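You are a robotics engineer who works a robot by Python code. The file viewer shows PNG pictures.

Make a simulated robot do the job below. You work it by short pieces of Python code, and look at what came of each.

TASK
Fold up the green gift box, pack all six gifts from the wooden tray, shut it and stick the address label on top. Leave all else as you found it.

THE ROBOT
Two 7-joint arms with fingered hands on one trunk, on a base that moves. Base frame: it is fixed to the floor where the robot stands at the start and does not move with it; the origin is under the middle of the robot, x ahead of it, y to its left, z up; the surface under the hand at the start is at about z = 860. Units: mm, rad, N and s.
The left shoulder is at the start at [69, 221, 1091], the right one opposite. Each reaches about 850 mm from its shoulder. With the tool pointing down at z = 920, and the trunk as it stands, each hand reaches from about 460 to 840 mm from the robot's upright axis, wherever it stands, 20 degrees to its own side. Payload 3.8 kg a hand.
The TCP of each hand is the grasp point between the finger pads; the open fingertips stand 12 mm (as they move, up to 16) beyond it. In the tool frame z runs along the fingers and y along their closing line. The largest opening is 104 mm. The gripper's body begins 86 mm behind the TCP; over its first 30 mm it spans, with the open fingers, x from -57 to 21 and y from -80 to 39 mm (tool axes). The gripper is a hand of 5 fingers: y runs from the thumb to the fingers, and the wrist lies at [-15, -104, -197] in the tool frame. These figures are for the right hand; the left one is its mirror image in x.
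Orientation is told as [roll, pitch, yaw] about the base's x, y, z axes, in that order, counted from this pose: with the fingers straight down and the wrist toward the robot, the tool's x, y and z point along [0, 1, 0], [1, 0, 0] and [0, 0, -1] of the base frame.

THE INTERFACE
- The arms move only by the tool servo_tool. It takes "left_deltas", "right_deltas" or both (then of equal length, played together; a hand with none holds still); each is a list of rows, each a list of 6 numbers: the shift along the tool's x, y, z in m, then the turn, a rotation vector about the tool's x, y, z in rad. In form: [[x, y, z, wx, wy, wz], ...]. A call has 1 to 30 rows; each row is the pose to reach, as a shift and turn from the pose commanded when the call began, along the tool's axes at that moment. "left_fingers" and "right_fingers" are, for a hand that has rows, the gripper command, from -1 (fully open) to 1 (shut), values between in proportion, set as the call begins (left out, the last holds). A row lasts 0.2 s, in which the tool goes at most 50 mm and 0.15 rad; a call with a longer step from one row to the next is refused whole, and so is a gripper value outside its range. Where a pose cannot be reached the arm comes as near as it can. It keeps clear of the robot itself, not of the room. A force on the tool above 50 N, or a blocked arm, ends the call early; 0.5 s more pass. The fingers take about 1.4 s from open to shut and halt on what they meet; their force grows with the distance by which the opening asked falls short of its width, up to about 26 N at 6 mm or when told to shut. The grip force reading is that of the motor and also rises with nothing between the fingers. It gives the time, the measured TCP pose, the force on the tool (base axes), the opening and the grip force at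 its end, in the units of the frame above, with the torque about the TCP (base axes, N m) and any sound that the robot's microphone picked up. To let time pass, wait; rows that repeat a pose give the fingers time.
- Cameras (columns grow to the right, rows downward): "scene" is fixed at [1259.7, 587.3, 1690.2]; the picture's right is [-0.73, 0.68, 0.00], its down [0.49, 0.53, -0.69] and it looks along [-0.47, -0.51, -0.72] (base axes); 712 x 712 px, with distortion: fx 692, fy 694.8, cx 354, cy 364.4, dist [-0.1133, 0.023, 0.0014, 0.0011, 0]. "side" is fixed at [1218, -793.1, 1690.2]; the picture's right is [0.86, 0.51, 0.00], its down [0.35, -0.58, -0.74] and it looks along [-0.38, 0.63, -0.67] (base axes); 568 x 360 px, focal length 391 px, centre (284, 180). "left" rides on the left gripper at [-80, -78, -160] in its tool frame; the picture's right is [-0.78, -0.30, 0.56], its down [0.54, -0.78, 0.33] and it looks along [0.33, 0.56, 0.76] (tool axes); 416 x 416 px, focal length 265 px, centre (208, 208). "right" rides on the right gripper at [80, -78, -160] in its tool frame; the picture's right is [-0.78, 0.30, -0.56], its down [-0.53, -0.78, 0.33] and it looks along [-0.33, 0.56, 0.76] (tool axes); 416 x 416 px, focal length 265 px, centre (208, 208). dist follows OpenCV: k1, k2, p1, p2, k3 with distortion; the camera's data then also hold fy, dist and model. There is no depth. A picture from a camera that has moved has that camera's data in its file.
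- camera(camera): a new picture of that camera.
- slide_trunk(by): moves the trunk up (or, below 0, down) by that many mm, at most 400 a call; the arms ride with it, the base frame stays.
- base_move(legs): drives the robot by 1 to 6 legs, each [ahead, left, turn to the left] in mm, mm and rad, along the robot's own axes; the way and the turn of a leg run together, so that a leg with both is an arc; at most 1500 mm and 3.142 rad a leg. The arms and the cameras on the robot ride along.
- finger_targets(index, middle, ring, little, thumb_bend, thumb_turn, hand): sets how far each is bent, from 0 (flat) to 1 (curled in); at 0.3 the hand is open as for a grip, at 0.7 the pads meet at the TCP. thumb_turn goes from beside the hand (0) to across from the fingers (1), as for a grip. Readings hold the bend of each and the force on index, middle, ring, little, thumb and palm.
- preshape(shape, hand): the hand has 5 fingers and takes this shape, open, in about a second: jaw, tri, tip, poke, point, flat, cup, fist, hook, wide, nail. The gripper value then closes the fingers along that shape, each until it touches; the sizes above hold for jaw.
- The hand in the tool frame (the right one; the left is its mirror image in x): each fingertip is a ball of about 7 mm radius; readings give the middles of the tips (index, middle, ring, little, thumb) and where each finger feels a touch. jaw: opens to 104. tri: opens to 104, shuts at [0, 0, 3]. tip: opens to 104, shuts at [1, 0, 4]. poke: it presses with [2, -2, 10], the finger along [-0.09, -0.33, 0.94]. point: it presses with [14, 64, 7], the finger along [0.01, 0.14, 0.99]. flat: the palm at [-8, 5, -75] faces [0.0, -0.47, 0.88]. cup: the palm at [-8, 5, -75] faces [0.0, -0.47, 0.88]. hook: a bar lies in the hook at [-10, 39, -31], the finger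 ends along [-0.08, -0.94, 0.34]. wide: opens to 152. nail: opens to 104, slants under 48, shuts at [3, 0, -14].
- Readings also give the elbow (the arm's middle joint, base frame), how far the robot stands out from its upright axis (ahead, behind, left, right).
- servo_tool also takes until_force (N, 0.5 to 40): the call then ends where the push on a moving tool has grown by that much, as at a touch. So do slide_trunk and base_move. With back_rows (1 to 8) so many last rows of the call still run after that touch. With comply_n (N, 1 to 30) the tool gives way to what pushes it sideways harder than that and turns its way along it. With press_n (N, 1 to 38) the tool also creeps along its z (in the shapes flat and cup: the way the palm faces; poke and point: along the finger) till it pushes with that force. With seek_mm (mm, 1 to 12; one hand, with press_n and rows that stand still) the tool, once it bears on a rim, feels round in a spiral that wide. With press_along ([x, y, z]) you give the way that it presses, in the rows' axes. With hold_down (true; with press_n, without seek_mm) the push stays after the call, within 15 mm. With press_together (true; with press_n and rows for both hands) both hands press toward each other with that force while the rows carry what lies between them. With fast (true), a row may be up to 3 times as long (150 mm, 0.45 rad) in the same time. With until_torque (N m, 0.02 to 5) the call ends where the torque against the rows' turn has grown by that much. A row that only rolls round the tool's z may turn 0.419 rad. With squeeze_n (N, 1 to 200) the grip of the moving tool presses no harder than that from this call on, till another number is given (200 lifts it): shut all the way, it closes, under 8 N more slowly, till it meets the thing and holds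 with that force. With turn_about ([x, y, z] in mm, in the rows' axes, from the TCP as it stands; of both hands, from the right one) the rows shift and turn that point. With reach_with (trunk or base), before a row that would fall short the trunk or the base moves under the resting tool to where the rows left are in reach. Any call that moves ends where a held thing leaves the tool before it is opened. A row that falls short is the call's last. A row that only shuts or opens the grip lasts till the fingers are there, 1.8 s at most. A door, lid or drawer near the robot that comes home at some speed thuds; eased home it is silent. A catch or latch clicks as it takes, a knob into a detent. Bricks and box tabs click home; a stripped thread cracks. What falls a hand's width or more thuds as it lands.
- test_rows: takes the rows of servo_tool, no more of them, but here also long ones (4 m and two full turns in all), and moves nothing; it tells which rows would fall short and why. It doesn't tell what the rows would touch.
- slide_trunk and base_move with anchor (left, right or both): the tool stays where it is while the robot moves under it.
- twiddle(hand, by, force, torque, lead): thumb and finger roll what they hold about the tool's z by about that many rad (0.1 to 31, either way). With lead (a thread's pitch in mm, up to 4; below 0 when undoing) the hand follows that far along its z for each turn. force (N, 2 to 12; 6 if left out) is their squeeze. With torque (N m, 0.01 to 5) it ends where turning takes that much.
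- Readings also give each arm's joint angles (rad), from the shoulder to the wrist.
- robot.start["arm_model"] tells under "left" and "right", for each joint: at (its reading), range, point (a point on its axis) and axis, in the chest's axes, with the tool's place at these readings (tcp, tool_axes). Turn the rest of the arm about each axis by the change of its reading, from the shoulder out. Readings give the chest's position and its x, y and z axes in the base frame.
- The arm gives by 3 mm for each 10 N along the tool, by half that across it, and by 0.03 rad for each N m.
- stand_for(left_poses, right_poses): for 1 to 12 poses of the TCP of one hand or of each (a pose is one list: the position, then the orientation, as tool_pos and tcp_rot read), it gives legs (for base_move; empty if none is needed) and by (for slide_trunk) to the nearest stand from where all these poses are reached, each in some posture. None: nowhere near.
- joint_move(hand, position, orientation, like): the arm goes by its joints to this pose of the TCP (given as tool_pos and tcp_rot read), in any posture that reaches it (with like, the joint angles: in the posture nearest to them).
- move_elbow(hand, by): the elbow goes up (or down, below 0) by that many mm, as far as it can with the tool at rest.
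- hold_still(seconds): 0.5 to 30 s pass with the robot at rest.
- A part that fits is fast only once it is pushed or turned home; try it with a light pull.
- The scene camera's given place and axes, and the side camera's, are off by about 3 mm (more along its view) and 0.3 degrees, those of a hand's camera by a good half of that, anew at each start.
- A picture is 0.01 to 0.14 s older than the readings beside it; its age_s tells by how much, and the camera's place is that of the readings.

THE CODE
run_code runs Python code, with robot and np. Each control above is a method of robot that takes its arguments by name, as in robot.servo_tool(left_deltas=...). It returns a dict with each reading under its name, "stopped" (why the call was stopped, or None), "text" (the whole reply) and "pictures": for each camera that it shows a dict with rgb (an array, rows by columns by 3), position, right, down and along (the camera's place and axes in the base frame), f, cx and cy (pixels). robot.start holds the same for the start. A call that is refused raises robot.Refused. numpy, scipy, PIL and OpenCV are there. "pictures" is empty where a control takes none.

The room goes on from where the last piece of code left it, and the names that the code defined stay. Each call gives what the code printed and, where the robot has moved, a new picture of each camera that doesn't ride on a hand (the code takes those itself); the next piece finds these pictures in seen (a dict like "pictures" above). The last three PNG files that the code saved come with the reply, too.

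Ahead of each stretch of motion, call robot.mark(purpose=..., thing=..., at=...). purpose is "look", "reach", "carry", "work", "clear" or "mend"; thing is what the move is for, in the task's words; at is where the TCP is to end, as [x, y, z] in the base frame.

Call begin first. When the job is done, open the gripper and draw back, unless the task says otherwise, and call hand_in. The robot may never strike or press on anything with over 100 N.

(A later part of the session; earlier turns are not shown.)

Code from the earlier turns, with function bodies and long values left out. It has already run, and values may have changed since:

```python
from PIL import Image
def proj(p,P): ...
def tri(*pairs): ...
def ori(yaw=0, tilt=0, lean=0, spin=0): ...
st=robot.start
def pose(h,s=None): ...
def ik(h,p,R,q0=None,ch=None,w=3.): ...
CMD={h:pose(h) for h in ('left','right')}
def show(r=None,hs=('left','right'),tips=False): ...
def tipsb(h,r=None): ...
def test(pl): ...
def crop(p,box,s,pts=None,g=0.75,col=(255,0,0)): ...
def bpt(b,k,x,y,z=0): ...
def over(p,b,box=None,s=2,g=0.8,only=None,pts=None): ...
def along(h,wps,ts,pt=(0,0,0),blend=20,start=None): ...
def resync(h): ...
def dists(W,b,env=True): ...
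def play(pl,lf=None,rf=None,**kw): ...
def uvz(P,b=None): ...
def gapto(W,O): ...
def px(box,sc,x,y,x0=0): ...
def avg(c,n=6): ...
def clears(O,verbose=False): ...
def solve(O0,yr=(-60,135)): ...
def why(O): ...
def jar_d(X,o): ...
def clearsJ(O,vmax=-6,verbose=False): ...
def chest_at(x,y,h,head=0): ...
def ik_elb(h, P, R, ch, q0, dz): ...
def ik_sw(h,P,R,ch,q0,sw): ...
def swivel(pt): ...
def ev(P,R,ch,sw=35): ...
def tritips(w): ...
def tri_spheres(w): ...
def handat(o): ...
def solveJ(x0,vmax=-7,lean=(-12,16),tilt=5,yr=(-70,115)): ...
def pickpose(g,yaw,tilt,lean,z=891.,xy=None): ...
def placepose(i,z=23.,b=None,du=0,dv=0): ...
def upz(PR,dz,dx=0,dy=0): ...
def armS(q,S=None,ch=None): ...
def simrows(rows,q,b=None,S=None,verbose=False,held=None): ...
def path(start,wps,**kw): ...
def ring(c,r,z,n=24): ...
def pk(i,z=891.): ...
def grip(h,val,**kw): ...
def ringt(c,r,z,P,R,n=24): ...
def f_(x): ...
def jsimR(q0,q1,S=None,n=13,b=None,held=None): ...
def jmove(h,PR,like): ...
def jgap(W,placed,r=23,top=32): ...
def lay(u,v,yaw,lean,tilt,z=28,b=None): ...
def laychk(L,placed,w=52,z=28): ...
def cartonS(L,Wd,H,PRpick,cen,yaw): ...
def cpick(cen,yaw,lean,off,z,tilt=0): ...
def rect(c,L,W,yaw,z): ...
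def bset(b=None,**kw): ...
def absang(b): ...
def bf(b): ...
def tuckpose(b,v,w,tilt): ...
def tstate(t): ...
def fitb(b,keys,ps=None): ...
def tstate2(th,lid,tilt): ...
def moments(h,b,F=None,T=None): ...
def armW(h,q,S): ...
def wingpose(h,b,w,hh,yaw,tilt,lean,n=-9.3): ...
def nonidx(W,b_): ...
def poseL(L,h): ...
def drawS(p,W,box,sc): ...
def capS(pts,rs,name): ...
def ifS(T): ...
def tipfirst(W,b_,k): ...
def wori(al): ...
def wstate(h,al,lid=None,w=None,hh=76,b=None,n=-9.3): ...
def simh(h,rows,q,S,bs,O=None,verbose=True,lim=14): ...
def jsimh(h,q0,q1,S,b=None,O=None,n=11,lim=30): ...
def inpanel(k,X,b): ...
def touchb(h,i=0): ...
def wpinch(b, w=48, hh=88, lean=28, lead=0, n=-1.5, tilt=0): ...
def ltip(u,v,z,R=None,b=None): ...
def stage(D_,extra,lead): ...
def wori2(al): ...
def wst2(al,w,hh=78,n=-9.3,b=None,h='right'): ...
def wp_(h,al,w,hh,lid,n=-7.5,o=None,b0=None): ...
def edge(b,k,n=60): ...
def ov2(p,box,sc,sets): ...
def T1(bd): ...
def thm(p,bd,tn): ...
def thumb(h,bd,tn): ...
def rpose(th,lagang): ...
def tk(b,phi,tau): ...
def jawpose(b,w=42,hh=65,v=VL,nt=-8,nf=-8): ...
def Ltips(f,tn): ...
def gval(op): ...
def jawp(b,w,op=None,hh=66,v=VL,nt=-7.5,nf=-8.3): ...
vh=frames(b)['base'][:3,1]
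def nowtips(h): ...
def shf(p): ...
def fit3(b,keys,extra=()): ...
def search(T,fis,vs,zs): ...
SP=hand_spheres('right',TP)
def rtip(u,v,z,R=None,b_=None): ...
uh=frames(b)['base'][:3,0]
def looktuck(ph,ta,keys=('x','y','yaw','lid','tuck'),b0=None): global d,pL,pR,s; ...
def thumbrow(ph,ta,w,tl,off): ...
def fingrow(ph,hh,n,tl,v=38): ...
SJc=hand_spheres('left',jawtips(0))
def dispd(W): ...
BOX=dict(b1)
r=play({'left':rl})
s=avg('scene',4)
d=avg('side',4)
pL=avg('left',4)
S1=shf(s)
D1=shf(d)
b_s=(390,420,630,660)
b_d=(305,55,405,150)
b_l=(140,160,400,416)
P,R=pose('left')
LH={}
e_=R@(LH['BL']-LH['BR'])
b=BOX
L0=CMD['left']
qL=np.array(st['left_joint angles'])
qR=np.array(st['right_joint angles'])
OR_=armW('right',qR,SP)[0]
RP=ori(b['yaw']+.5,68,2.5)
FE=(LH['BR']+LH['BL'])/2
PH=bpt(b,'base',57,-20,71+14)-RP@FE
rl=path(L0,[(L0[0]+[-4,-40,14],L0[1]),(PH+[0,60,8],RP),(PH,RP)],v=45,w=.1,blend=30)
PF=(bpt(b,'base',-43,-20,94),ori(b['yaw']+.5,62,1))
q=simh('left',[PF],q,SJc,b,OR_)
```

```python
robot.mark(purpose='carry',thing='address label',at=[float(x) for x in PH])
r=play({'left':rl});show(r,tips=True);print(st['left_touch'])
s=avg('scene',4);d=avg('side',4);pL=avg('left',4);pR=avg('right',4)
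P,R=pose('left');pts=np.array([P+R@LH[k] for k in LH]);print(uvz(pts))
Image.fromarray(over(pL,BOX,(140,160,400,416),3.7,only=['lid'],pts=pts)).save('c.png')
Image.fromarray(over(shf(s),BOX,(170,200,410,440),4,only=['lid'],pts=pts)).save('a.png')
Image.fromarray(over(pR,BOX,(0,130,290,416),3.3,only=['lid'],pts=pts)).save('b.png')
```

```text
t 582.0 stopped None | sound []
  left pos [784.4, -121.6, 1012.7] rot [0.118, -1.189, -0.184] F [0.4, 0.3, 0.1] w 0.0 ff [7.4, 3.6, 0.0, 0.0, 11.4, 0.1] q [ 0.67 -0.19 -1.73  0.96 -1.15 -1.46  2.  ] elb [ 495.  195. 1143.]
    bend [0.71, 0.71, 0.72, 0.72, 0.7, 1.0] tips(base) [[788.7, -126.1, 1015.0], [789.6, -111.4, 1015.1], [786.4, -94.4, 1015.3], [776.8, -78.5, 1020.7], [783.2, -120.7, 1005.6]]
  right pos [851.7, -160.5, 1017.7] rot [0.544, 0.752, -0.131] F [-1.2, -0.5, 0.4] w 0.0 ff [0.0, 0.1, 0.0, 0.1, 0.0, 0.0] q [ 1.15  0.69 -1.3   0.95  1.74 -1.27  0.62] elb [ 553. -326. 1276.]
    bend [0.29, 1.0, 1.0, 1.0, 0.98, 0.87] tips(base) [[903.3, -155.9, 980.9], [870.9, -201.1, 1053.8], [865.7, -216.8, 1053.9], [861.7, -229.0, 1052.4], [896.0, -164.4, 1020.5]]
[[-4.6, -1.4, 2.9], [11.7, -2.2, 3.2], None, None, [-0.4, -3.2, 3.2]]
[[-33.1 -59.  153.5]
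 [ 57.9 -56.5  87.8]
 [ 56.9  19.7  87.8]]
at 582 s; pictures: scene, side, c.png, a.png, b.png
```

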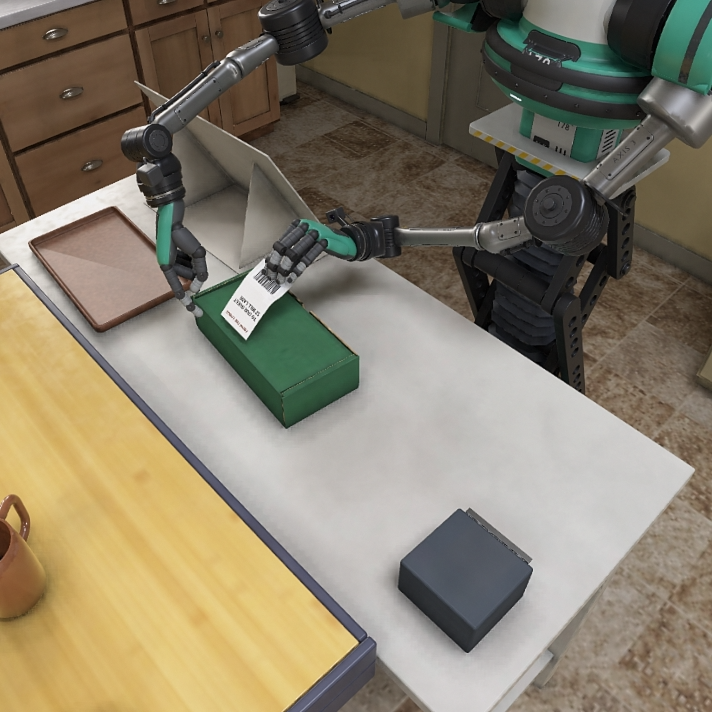

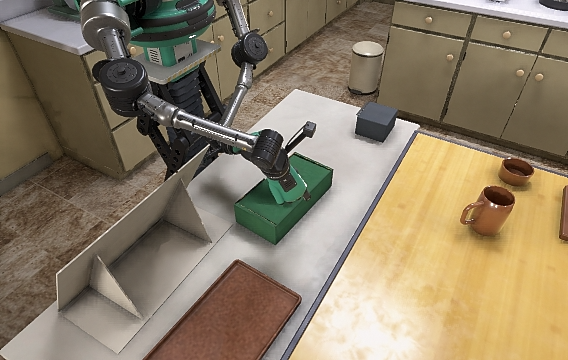

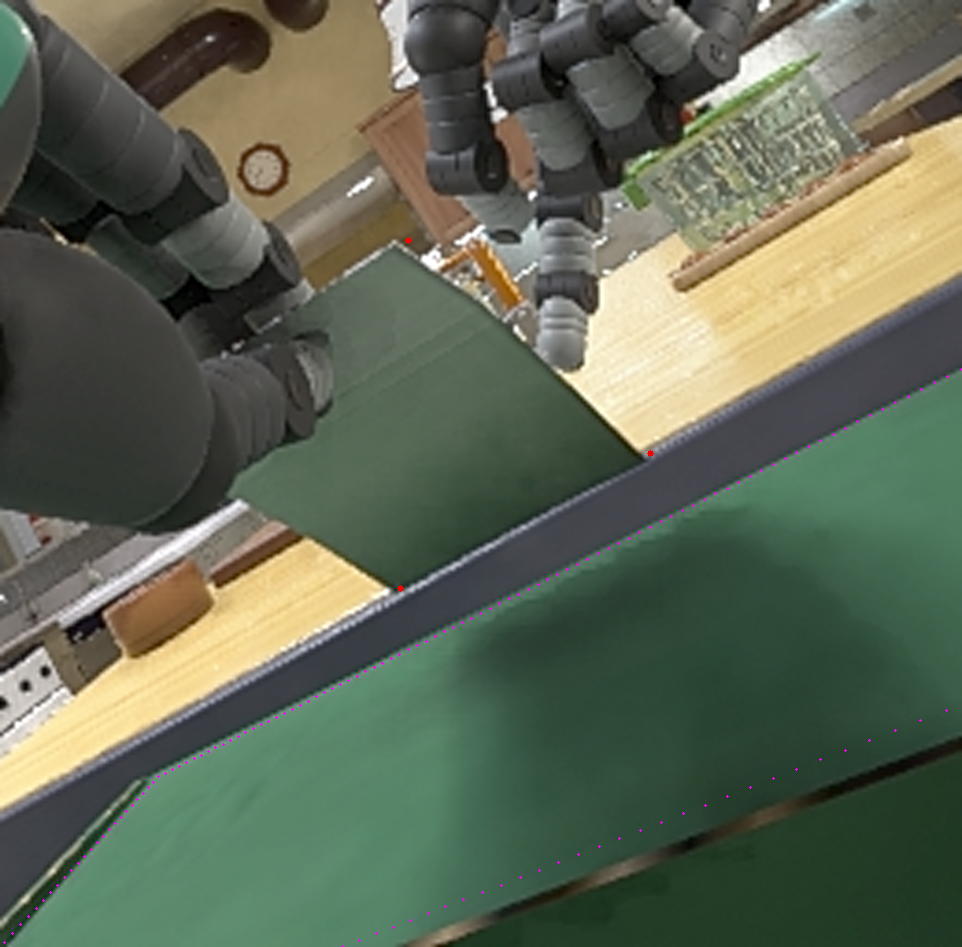

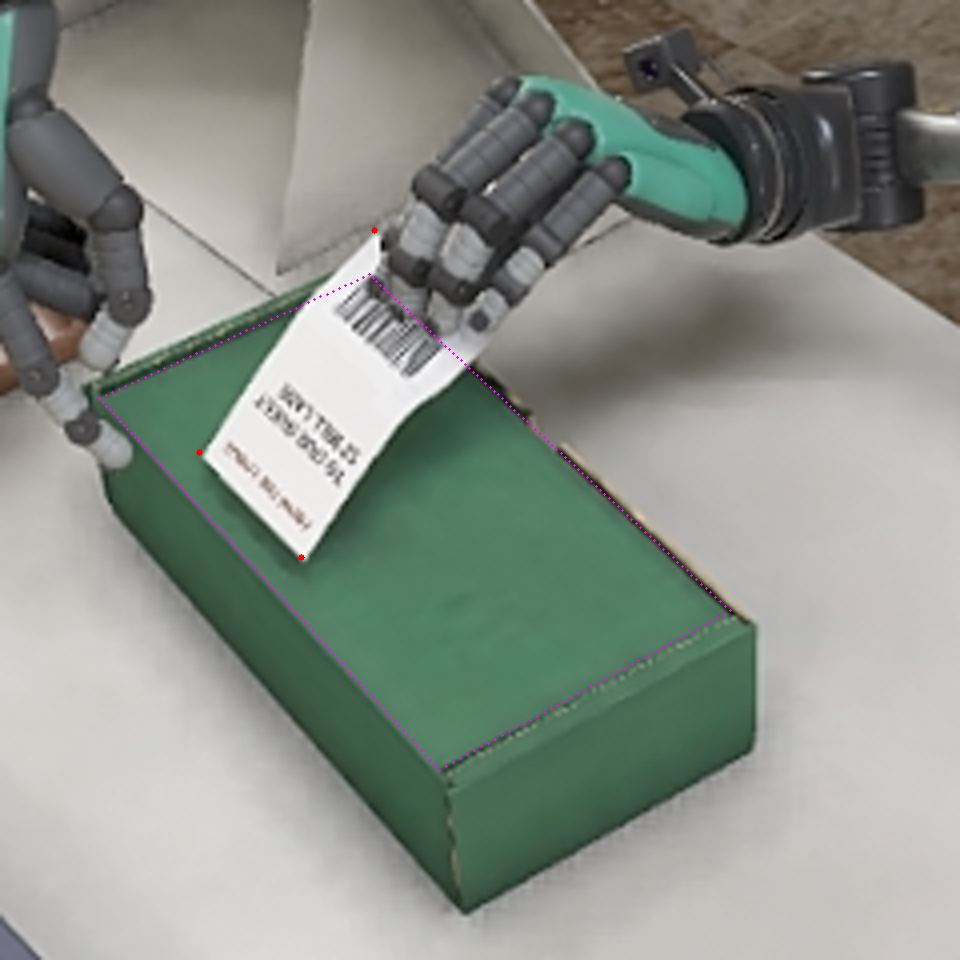

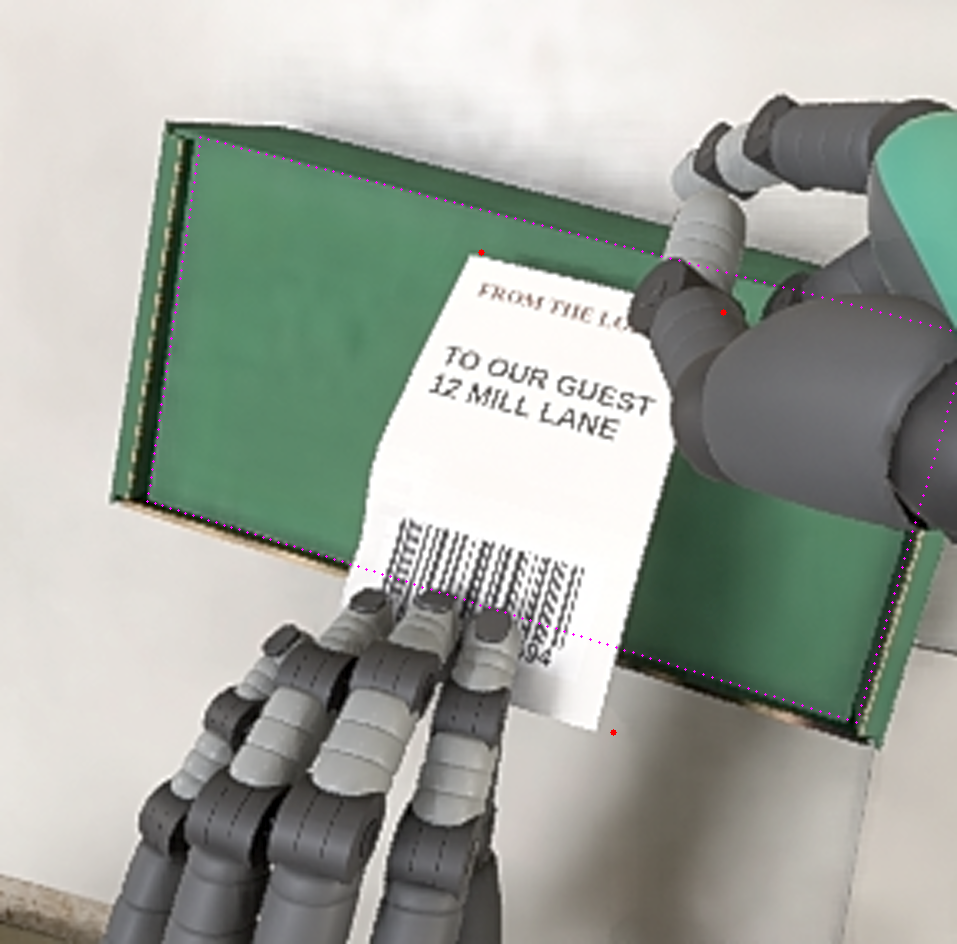

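```python
b=BOX;L0=CMD['left'];Pa,Ra=pose('left');print(uvz(L0[0]),uvz(Pa),(L0[0]-Pa).round(1))
u0,v0,z0=uvz(Pa)[0];uf=56.5
def lrow(ga,tl,dz=0):
    t=np.radians(27+(68-tl));g=np.radians(ga)
    return bpt(b,'base',uf-76*np.cos(g)-28*np.cos(t),v0-.5+ (43-ga)/43*3.2,71.5+76*np.sin(g)+28*np.sin(t)+dz-(43-ga)/43*2),ori(b['yaw']+.5,tl,2.5*(.4+.6*ga/43))
rl=[lrow(43,68,9),lrow(43,68,1),lrow(37,66.5),lrow(29,64.5),lrow(21,62.5),lrow(13,60.5),lrow(7,59),lrow(3.5,58)]
print([uvz(x[0])[0].tolist() for x in rl])
R0c=CMD['right'];RB2=R0c[1]
rr=along('right',[rtip(60,-28,106,RB2),rtip(38,-17,86,RB2)],[0,0,.05,.2,.45,.7,.92,1],blend=12)
qR=np.array(st['right_joint angles']);qRf=simh('right',rr[3:]+[rtip(38,-17,78,RB2),rtip(5,-17,77,RB2),rtip(-38,-17,75,RB2)],qR,SP,b)
OR_=armW('right',ik('right',*rtip(38,-17,78,RB2),qR)[0],SP)[0]
q=simh('left',rl,np.array(st['left_joint angles']),SJc,b,OR_)
test({'left':rl,'right':rr});
```

```text
[[-24.6 -24.1 147.3]] [[-24.4 -23.1 149.7]] [-0.3 -1.  -2.4]
[[-24.0, -23.6, 145.0], [-24.0, -23.6, 137.0], [-28.8, -23.2, 130.3], [-34.1, -22.6, 121.9], [-38.1, -22.0, 112.8], [-40.6, -21.4, 103.1], [-41.6, -20.9, 95.5], [-41.7, -20.7, 91.2]]
   [ 840. -153. 1014.] e 0.0 m 0.73 [ 1.13  0.73 -1.3   1.04  1.73 -1.25  0.67] rch 567 easel 85  
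   [ 824. -144. 1009.] e 0.0 m 0.76 [ 1.11  0.78 -1.31  1.15  1.72 -1.21  0.73] rch 553 easel 79  
   [ 810. -136. 1000.] e 0.0 m 0.80 [ 1.08  0.81 -1.32  1.23  1.7  -1.18  0.77] rch 541 easel 70  
   [ 800. -129.  990.] e 0.0 m 0.83 [ 1.06  0.82 -1.33  1.28  1.69 -1.15  0.8 ] rch 533 easel 61  idx-lid:10
   [ 796. -126.  986.] e 0.0 m 0.84 [ 1.05  0.83 -1.34  1.29  1.68 -1.13  0.81] rch 531 easel 57  idx-lid:6
   [ 796. -126.  978.] e 0.0 m 0.85 [ 1.04  0.82 -1.34  1.28  1.68 -1.12  0.8 ] rch 534 easel 51  idx-lid:-2
   [ 763. -124.  977.] e 0.0 m 0.90 [ 1.    0.92 -1.35  1.45  1.66 -1.08  0.87] rch 504 easel 43  idx-lid:-3
   [ 720. -120.  975.] e 0.0 m 0.84 [ 0.96  1.03 -1.37  1.65  1.61 -1.02  0.96] rch 466 easel 17  idx-lid:-5
   [ 785. -122. 1008.] e 0.0 m 0.18 [ 0.66 -0.2  -1.74  0.94 -1.16 -1.45  2.02] rch 580 easel 34 gap 20 
   [ 785. -122. 1000.] e 0.0 m 0.16 [ 0.65 -0.21 -1.74  0.89 -1.16 -1.44  2.04] rch 585 easel 34 gap 22 
   [ 780. -121.  993.] e 0.0 m 0.17 [ 0.64 -0.21 -1.74  0.91 -1.15 -1.44  2.04] rch 584 easel 35 gap 27 
   [ 775. -120.  985.] e 0.0 m 0.17 [ 0.63 -0.2  -1.74  0.93 -1.13 -1.43  2.03] rch 581 easel 36 gap 32 
   [ 771. -119.  976.] e 0.0 m 0.18 [ 0.62 -0.19 -1.73  0.94 -1.11 -1.42  2.02] rch 580 easel 37 gap 37 
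   [ 768. -118.  966.] e 0.0 m 0.18 [ 0.6  -0.19 -1.72  0.94 -1.1  -1.41  2.02] rch 580 easel 37 gap 40 thumb-lid:11 thumb-tuck:14
   [ 767. -118.  959.] e 0.0 m 0.18 [ 0.6  -0.19 -1.72  0.93 -1.08 -1.39  2.02] rch 581 easel 38 gap 43 thumb-lid:4 thumb-tuck:7 thumb-front:8
   [ 767. -118.  954.] e 0.0 m 0.18 [ 0.59 -0.19 -1.71  0.93 -1.07 -1.38  2.02] rch 581 easel 38 gap 45 thumb-lid:1 thumb-tuck:3 thumb-front:4
8 rows: every row is in reach
left fingertips at the last pose, as now bent (base frame): [[773.0, -122.0, 956.0], [774.0, -107.0, 957.0], [770.0, -90.0, 957.0], [762.0, -75.0, 964.0], [766.0, -117.0, 948.0]]
right fingertips at the last pose, as now bent (base frame): [[848.0, -122.0, 948.0], [815.0, -168.0, 1022.0], [810.0, -183.0, 1022.0], [806.0, -195.0, 1020.0], [840.0, -131.0, 989.0]]
at 582 s; pictures: scene, side
```

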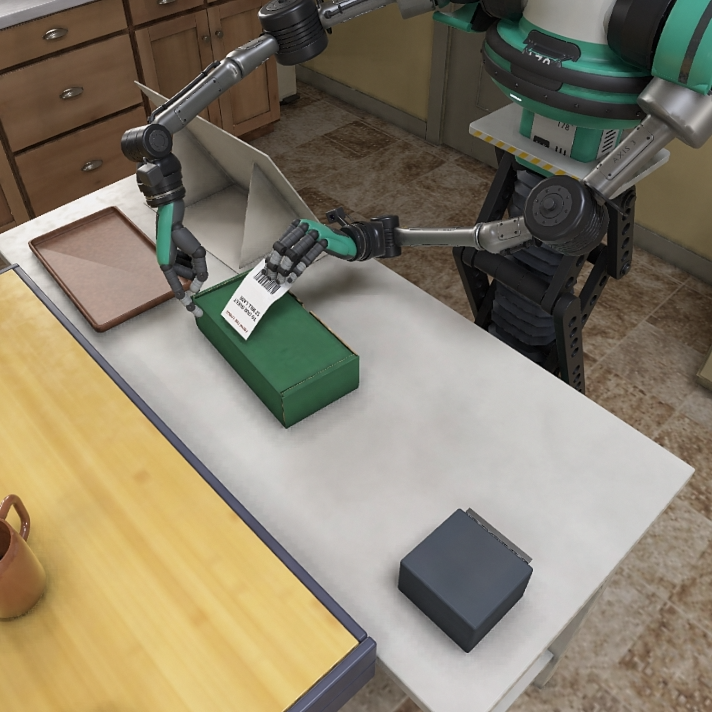

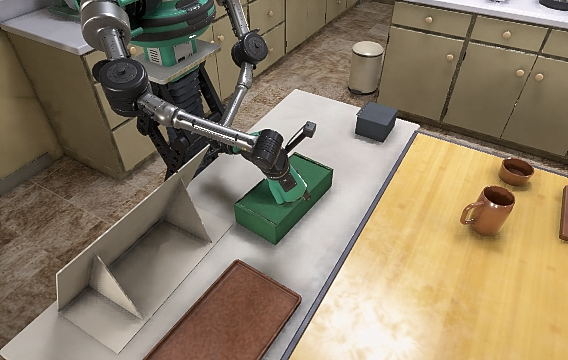

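```python
robot.mark(purpose='carry',thing='address label',at=[float(x) for x in rl[-1][0]])
r=play({'left':rl,'right':rr});show(r,tips=True);print(st['left_touch'],r.get('heard'),uvz(pose('left')[0]),uvz(tipsb('right')[0]))
s=avg('scene',4);d=avg('side',4);pL=avg('left',4);pR=avg('right',4)
tg=np.array([bpt(BOX,'base',u_,v_,70.5) for u_ in(57,-57) for v_ in(-57,19)])
Image.fromarray(over(pL,BOX,(140,160,400,416),3.7,only=['lid'],pts=tg)).save('c.png')
Image.fromarray(over(shf(s),BOX,(170,200,410,440),4,only=['lid'],pts=tg)).save('a.png')
Image.fromarray(over(pR,BOX,(0,100,316,416),3,only=['lid'],pts=tg)).save('b.png')
```

```text
t 584.0 stopped None | sound []
  left pos [767.6, -116.7, 955.4] rot [0.04, -1.012, -0.117] F [-0.7, -1.3, 0.1] w 0.0 ff [7.7, 3.3, 0.4, 0.1, 10.9, 0.0] q [ 0.54 -0.18 -1.62  0.92 -1.18 -1.33  2.  ] elb [ 469.  195. 1126.]
    bend [0.71, 0.71, 0.72, 0.72, 0.7, 1.0] tips(base) [[772.2, -121.2, 956.9], [773.2, -106.5, 956.7], [770.1, -89.5, 957.3], [761.6, -73.5, 964.3], [765.8, -115.4, 948.5]]
  right pos [795.7, -127.6, 986.5] rot [0.543, 0.751, -0.132] F [0.0, 0.0, -0.1] w 0.0 ff [0.1, 0.0, 0.0, 0.0, 0.1, 0.1] q [ 1.04  0.83 -1.32  1.29  1.67 -1.14  0.81] elb [ 515. -357. 1262.]
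    bend [0.29, 1.0, 1.0, 1.0, 0.98, 0.87] tips(base) [[847.3, -123.1, 949.7], [814.9, -168.1, 1022.7], [809.7, -183.9, 1022.8], [805.7, -196.1, 1021.3], [840.0, -131.5, 989.3]]
[[-4.2, -1.1, 2.7], [11.2, -0.8, 3.0], [25.1, -3.8, -0.7], None, [0.8, -1.5, 2.2]] None [[-41.6 -19.7  92.4]] [[ 38.4 -18.9  86.7]]
at 584 s; pictures: scene, side, c.png, a.png, b.png
```

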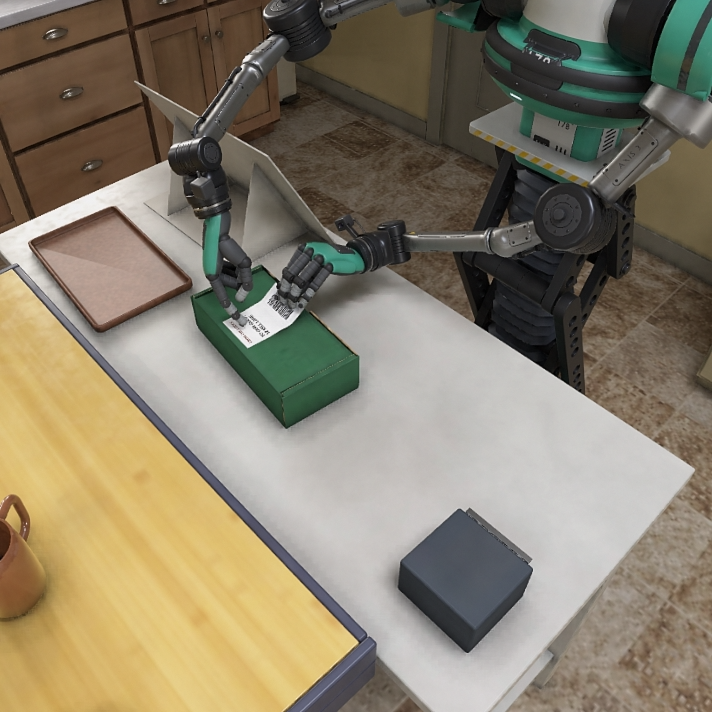

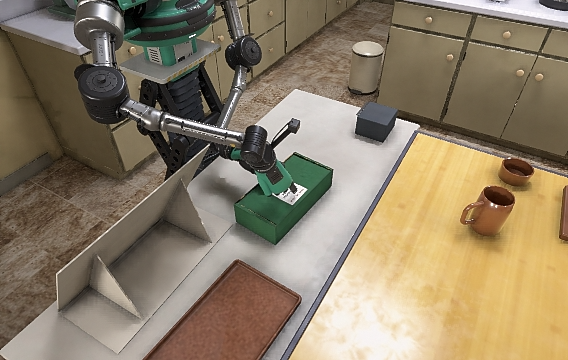

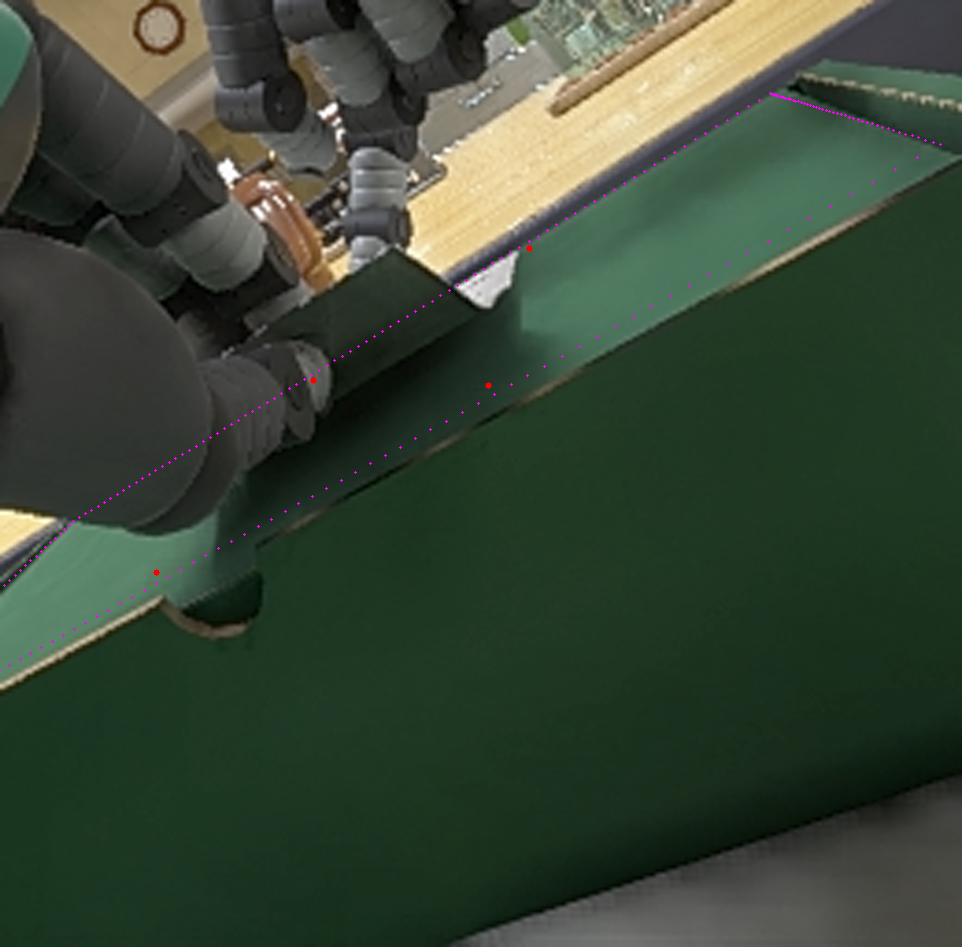

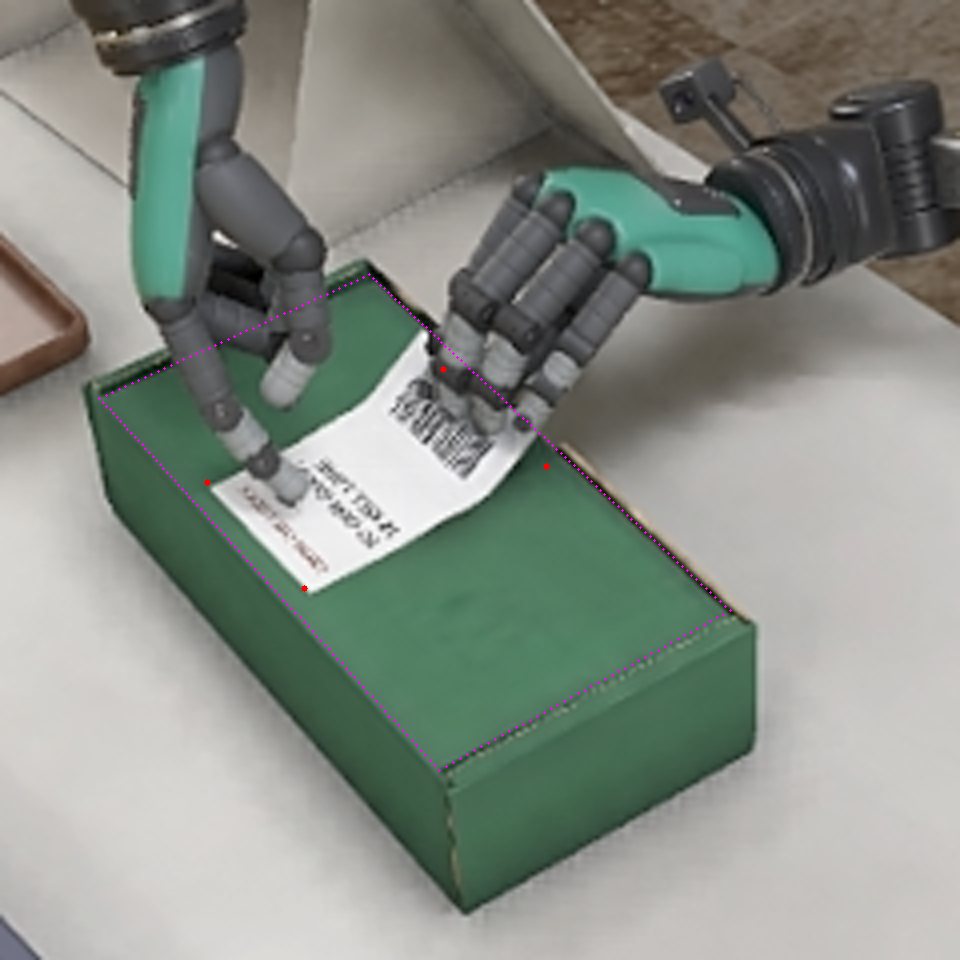

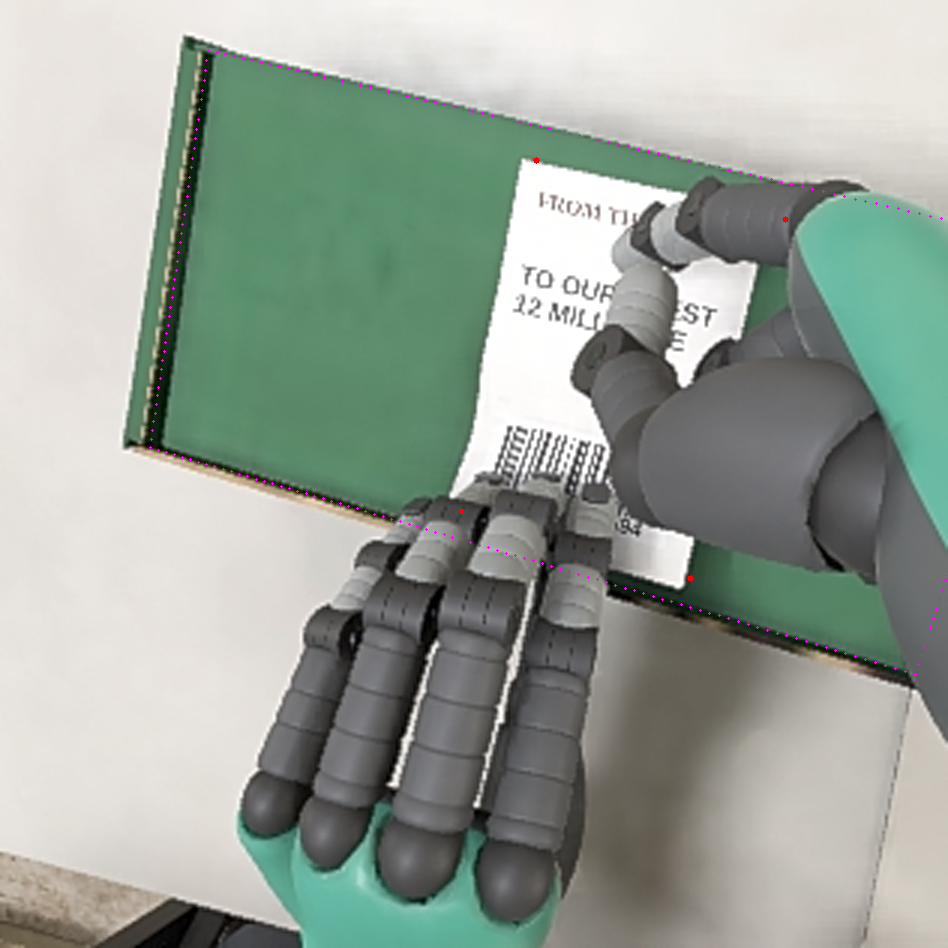

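```python
R0c=CMD['right']
rr=[upz(R0c,-z) for z in(4,7,9,11,13,15,17)]
robot.mark(purpose='work',thing='address label',at=[float(x) for x in R0c[0]+[0,0,-11]])
r=play({'right':rr},until_force=6);show(r,tips=True);print(st['right_touch'],st['right_fingertips'][0],r.get('heard'),uvz(tipsb('right')[0]))
s=avg('scene',4);d=avg('side',4);pL=avg('left',4);pR=avg('right',4)
Image.fromarray(over(pL,BOX,(140,160,400,416),3.7,only=['lid'],pts=tg)).save('c.png')
Image.fromarray(over(shf(s),BOX,(170,200,410,440),4,only=['lid'],pts=tg)).save('a.png')
```

```text
t 585.5 stopped stopped in row 5 (right hand): the force on the tool changed by as much as was asked; the commanded pose now lies on the row's line, as far along as the tool got | sound []
  left pos [767.4, -116.2, 955.5] rot [0.04, -1.012, -0.117] F [0.3, 0.4, -1.0] w 0.0 ff [7.5, 3.3, 0.5, 0.0, 10.9, 0.0] q [ 0.54 -0.18 -1.62  0.92 -1.18 -1.33  2.  ] elb [ 469.  195. 1126.]
    bend [0.71, 0.71, 0.72, 0.72, 0.7, 1.0] tips(base) [[772.0, -120.7, 957.0], [773.0, -106.0, 956.8], [769.9, -89.0, 957.4], [761.4, -73.0, 964.4], [765.6, -114.9, 948.6]]
  right pos [796.5, -127.6, 979.1] rot [0.549, 0.743, -0.131] F [-0.2, 0.9, 2.1] w 95.9 ff [1.6, 0.0, 0.0, 0.0, 0.0, 0.0] q [ 1.02  0.82 -1.32  1.28  1.67 -1.12  0.79] elb [ 518. -358. 1260.]
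    bend [0.3, 1.0, 1.0, 1.0, 0.98, 0.87] tips(base) [[848.1, -122.1, 943.1], [815.2, -168.3, 1015.3], [810.0, -184.0, 1015.3], [806.0, -196.2, 1013.7], [840.7, -131.6, 982.3]]
[[10.2, 67.2, 4.4], None, None, None, None] [14.4, 61.5, -0.1] None [[ 39.1 -17.8  80.1]]
at 586 s; pictures: scene, side, c.png, a.png
```

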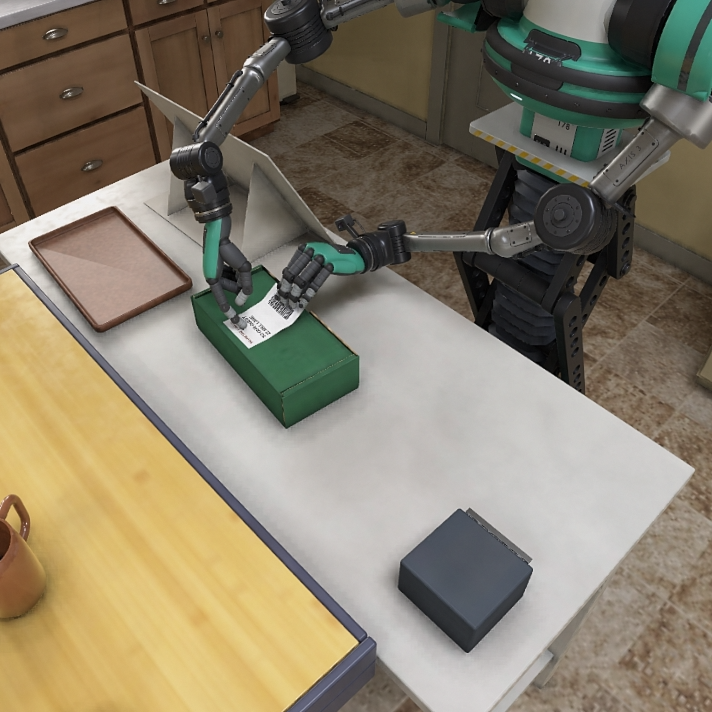

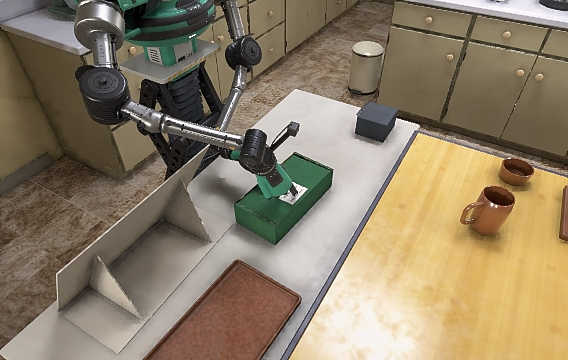

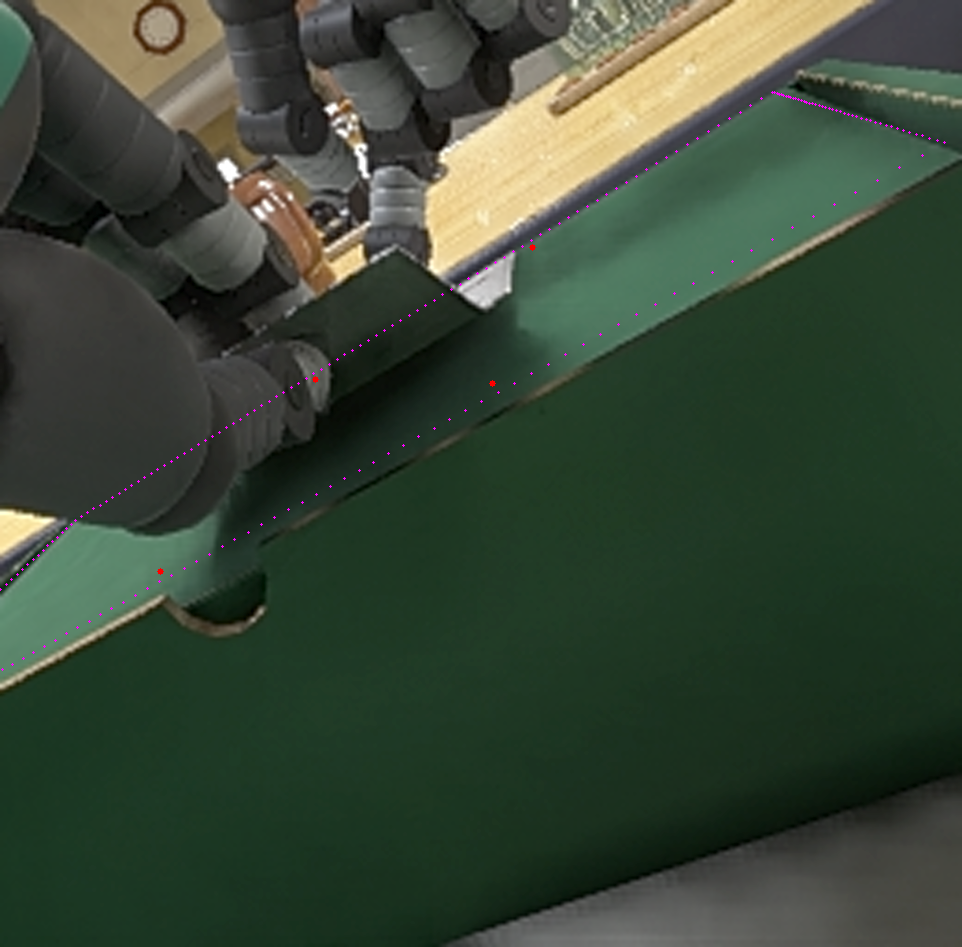

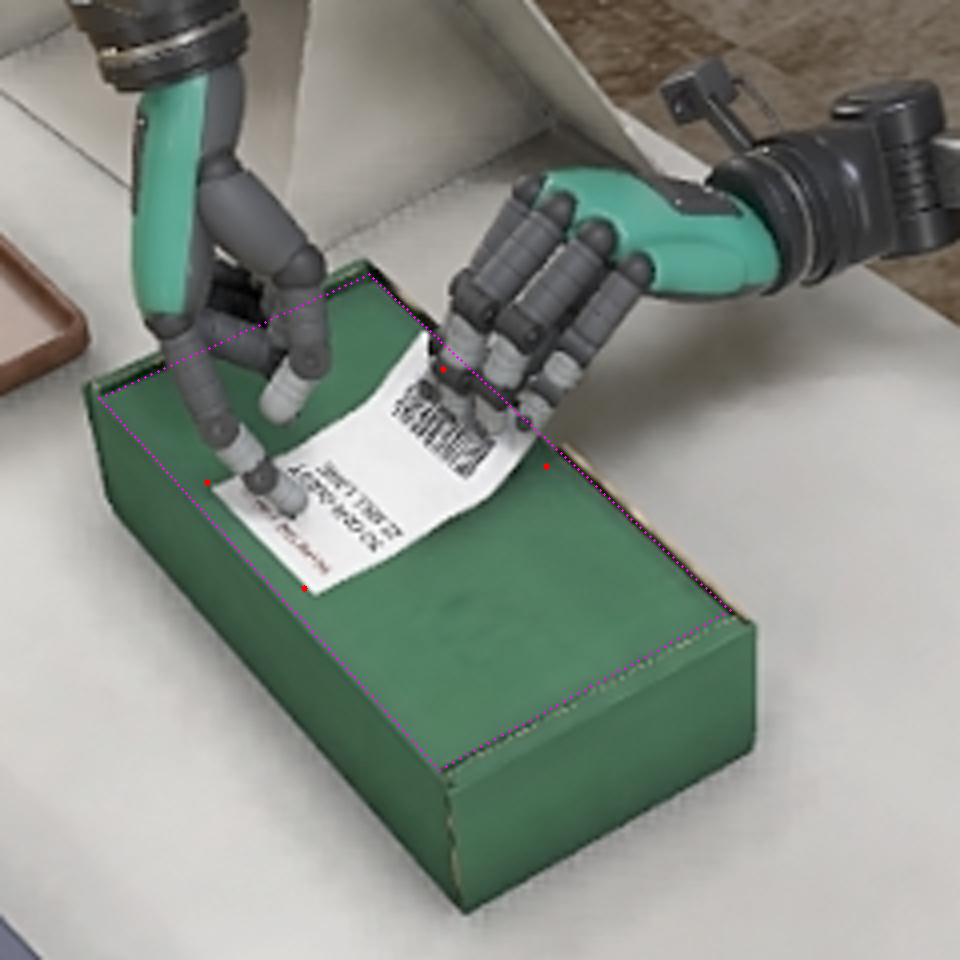

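```python
import inspect
ps=avg('scene',4);pd_=avg('side',4);pl_=avg('left',3);pr_=avg('right',3)
c0=proj(shf(ps),bpt(BOX,'base',0,0,70)[None])[0];print(c0)
bx=(int(c0[0]-110),int(c0[1]-110),int(c0[0]+110),int(c0[1]+90))
Image.fromarray(crop(ps,bx,4)).save('a.png')
c1=proj(shf(pd_),bpt(BOX,'base',0,0,70)[None])[0];print(c1)
bx2=(int(c1[0]-70),int(c1[1]-70),int(c1[0]+70),int(c1[1]+50))
Image.fromarray(crop(pd_,bx2,6)).save('b.png')
Image.fromarray(np.hstack([crop(pl_,(0,0,416,416),2),crop(pr_,(0,0,416,416),2)])).save('c.png')
show(tips=True)
print(uvz(tipsb('left')));print(uvz(tipsb('right')));print(uvz(tg))
```

```text
[270.06 324.75]
[285.68 185.8 ]
t 585.5 stopped stopped in row 5 (right hand): the force on the tool changed by as much as was asked; the commanded pose now lies on the row's line, as far along as the tool got | sound [('heard', 'click, click')]
  left pos [767.4, -116.2, 955.5] rot [0.04, -1.012, -0.117] F [0.3, 0.4, -1.0] w 0.0 ff [7.5, 3.3, 0.5, 0.0, 10.9, 0.0] q [ 0.54 -0.18 -1.62  0.92 -1.18 -1.33  2.  ] elb [ 469.  195. 1126.]
    bend [0.71, 0.71, 0.72, 0.72, 0.7, 1.0] tips(base) [[772.0, -120.7, 957.0], [773.0, -106.0, 956.8], [769.9, -89.0, 957.4], [761.4, -73.0, 964.4], [765.6, -114.9, 948.6]]
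  right pos [796.5, -127.6, 979.1] rot [0.549, 0.743, -0.131] F [-0.2, 0.9, 2.1] w 95.9 ff [1.6, 0.0, 0.0, 0.0, 0.0, 0.0] q [ 1.02  0.82 -1.32  1.28  1.67 -1.12  0.79] elb [ 518. -358. 1260.]
    bend [0.3, 1.0, 1.0, 1.0, 0.98, 0.87] tips(base) [[848.1, -122.1, 943.1], [815.2, -168.3, 1015.3], [810.0, -184.0, 1015.3], [806.0, -196.2, 1013.7], [840.7, -131.6, 982.3]]
[[-36.8 -23.4  94. ]
 [-37.2  -8.6  93.8]
 [-41.8   8.1  94.4]
 [-51.7  23.2 101.4]
 [-43.7 -18.1  85.6]]
[[ 39.1 -17.8  80.1]
 [ 10.5 -66.8 152.3]
 [  6.7 -83.  152.3]
 [  3.8 -95.5 150.7]
 [ 32.6 -28.  119.3]]
[[ 57.  -57.   70.5]
 [ 57.   19.   70.5]
 [-57.  -57.   70.5]
 [-57.   19.   70.5]]
at 586 s; pictures: a.png, b.png, c.png
```

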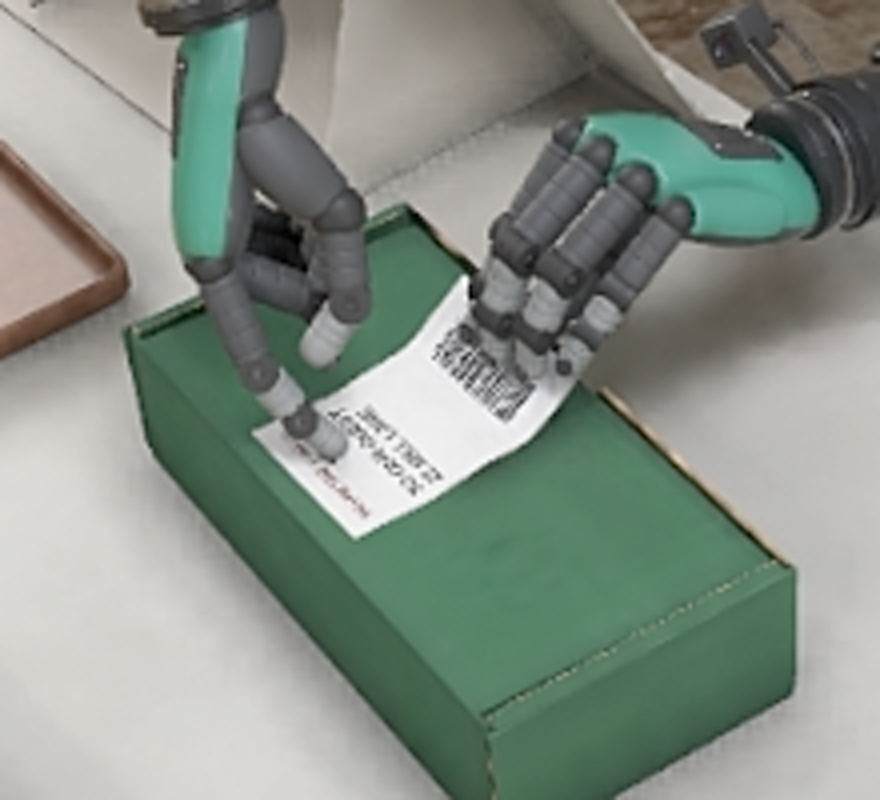

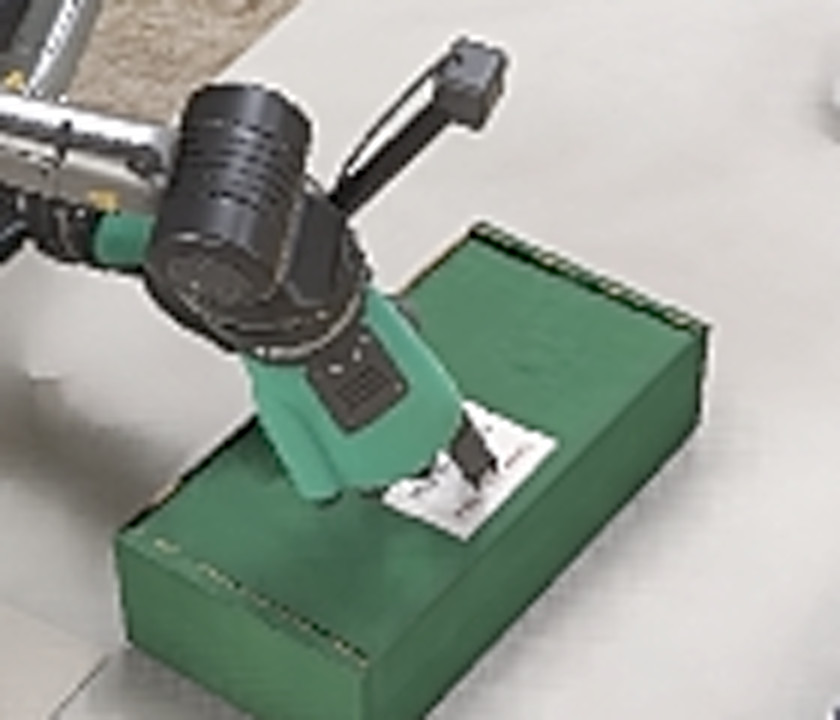

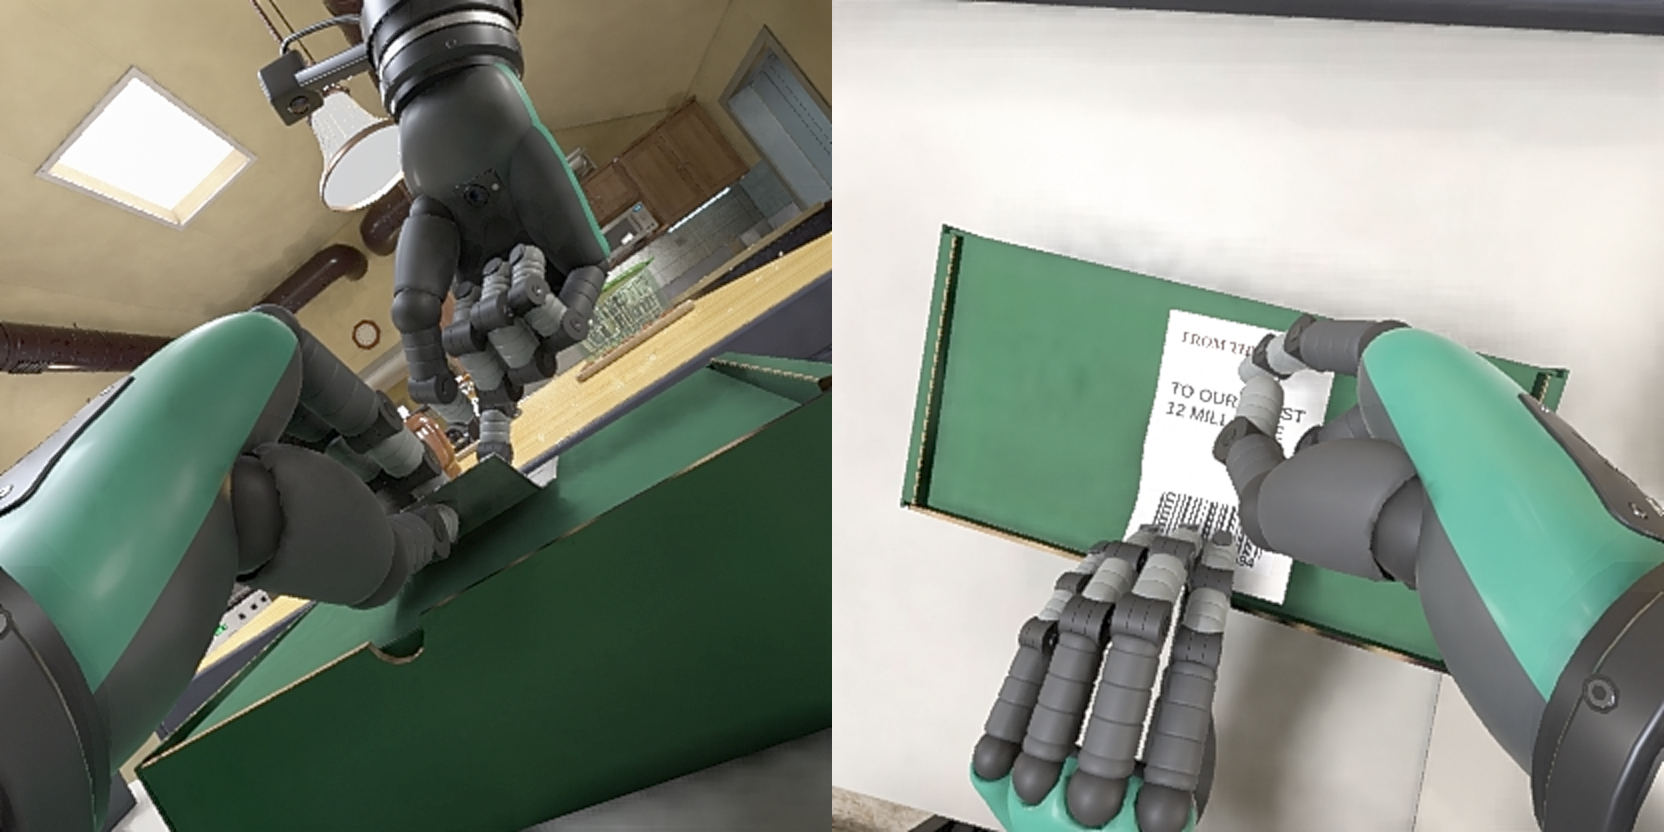

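```python
ps=avg('scene',12)
bx=(215,280,320,360)
Image.fromarray(crop(ps,bx,12,g=1.2)).save('a.png')
print(resync('left'),resync('right'))
PL,RL=CMD['left'];print(PL,CMD['right'][0])
qL=np.array(st['left_joint angles']);qR=np.array(st['right_joint angles'])
OR=armW('right',qR,SP)[0]
U=np.r_[uh[:2],0];V=np.r_[vh[:2],0];Z=np.array([0,0,1.]);print(U,V)
wpsL=[(PL+4*Z,RL),(PL+5*Z-36*U,RL),(PL+40*Z-62*U+50*V,ori(-2,55,1)),(np.array([700,110,1050.]),ori(5,45,0))]
rowsL=path((PL,RL),wpsL,v=30,blend=15);print(len(rowsL))
simh('left',rowsL,qL,SJc,BOX,OR)
```

```text
[ 0.8 -0.7  0.6] [-0.8  0.7 -0.7]
[ 768.2  -116.89  956.06] [ 795.7  -126.94  978.36]
[ 0.99 -0.11  0.  ] [0.06 1.   0.  ]
12
   [ 758. -116.  960.] e 0.0 m 0.21 [ 0.53 -0.16 -1.62  0.99 -1.18 -1.35  1.97] rch 574 easel 42 gap 52 thumb-lid:7 thumb-tuck:9 thumb-front:10
   [ 736. -111.  962.] e 0.0 m 0.26 [ 0.5  -0.12 -1.64  1.09 -1.18 -1.4   1.92] rch 562 easel 53 gap 73 thumb-lid:13
   [723. -92. 975.] e 0.0 m 0.35 [ 0.49 -0.02 -1.63  1.26 -1.17 -1.44  1.84] rch 535 easel 76 gap 90 
   [714. -70. 989.] e 0.0 m 0.44 [ 0.48  0.07 -1.61  1.42 -1.15 -1.48  1.77] rch 508 easel 100 gap 105 
   [ 709.  -46. 1001.] e 0.0 m 0.48 [ 0.48  0.15 -1.6   1.56 -1.12 -1.5   1.71] rch 483 easel 123 gap 120 
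   [ 707.  -20. 1009.] e 0.0 m 0.46 [ 0.48  0.23 -1.58  1.68 -1.09 -1.52  1.68] rch 459 easel 145 gap 137 
   [ 706.    6. 1017.] e 0.0 m 0.45 [ 0.47  0.32 -1.56  1.79 -1.06 -1.53  1.65] rch 435 easel 168 gap 157 
   [ 704.   32. 1025.] e 0.0 m 0.44 [ 0.47  0.4  -1.54  1.89 -1.03 -1.54  1.62] rch 412 easel 191 gap 179 
   [ 703.   58. 1034.] e 0.0 m 0.43 [ 0.47  0.48 -1.52  1.99 -1.   -1.55  1.6 ] rch 389 easel 214 gap 202 
   [ 701.   84. 1042.] e 0.0 m 0.41 [ 0.47  0.56 -1.5   2.08 -0.96 -1.55  1.59] rch 367 easel 237 gap 226 
   [ 700.  102. 1048.] e 0.0 m 0.35 [ 0.46  0.62 -1.48  2.14 -0.93 -1.56  1.58] rch 352 easel 253 gap 243 
   [ 700.  110. 1050.] e 0.0 m 0.32 [ 0.46  0.65 -1.47  2.16 -0.91 -1.56  1.58] rch 346 easel 260 gap 250
at 586 s; pictures: scene, side, a.png
```

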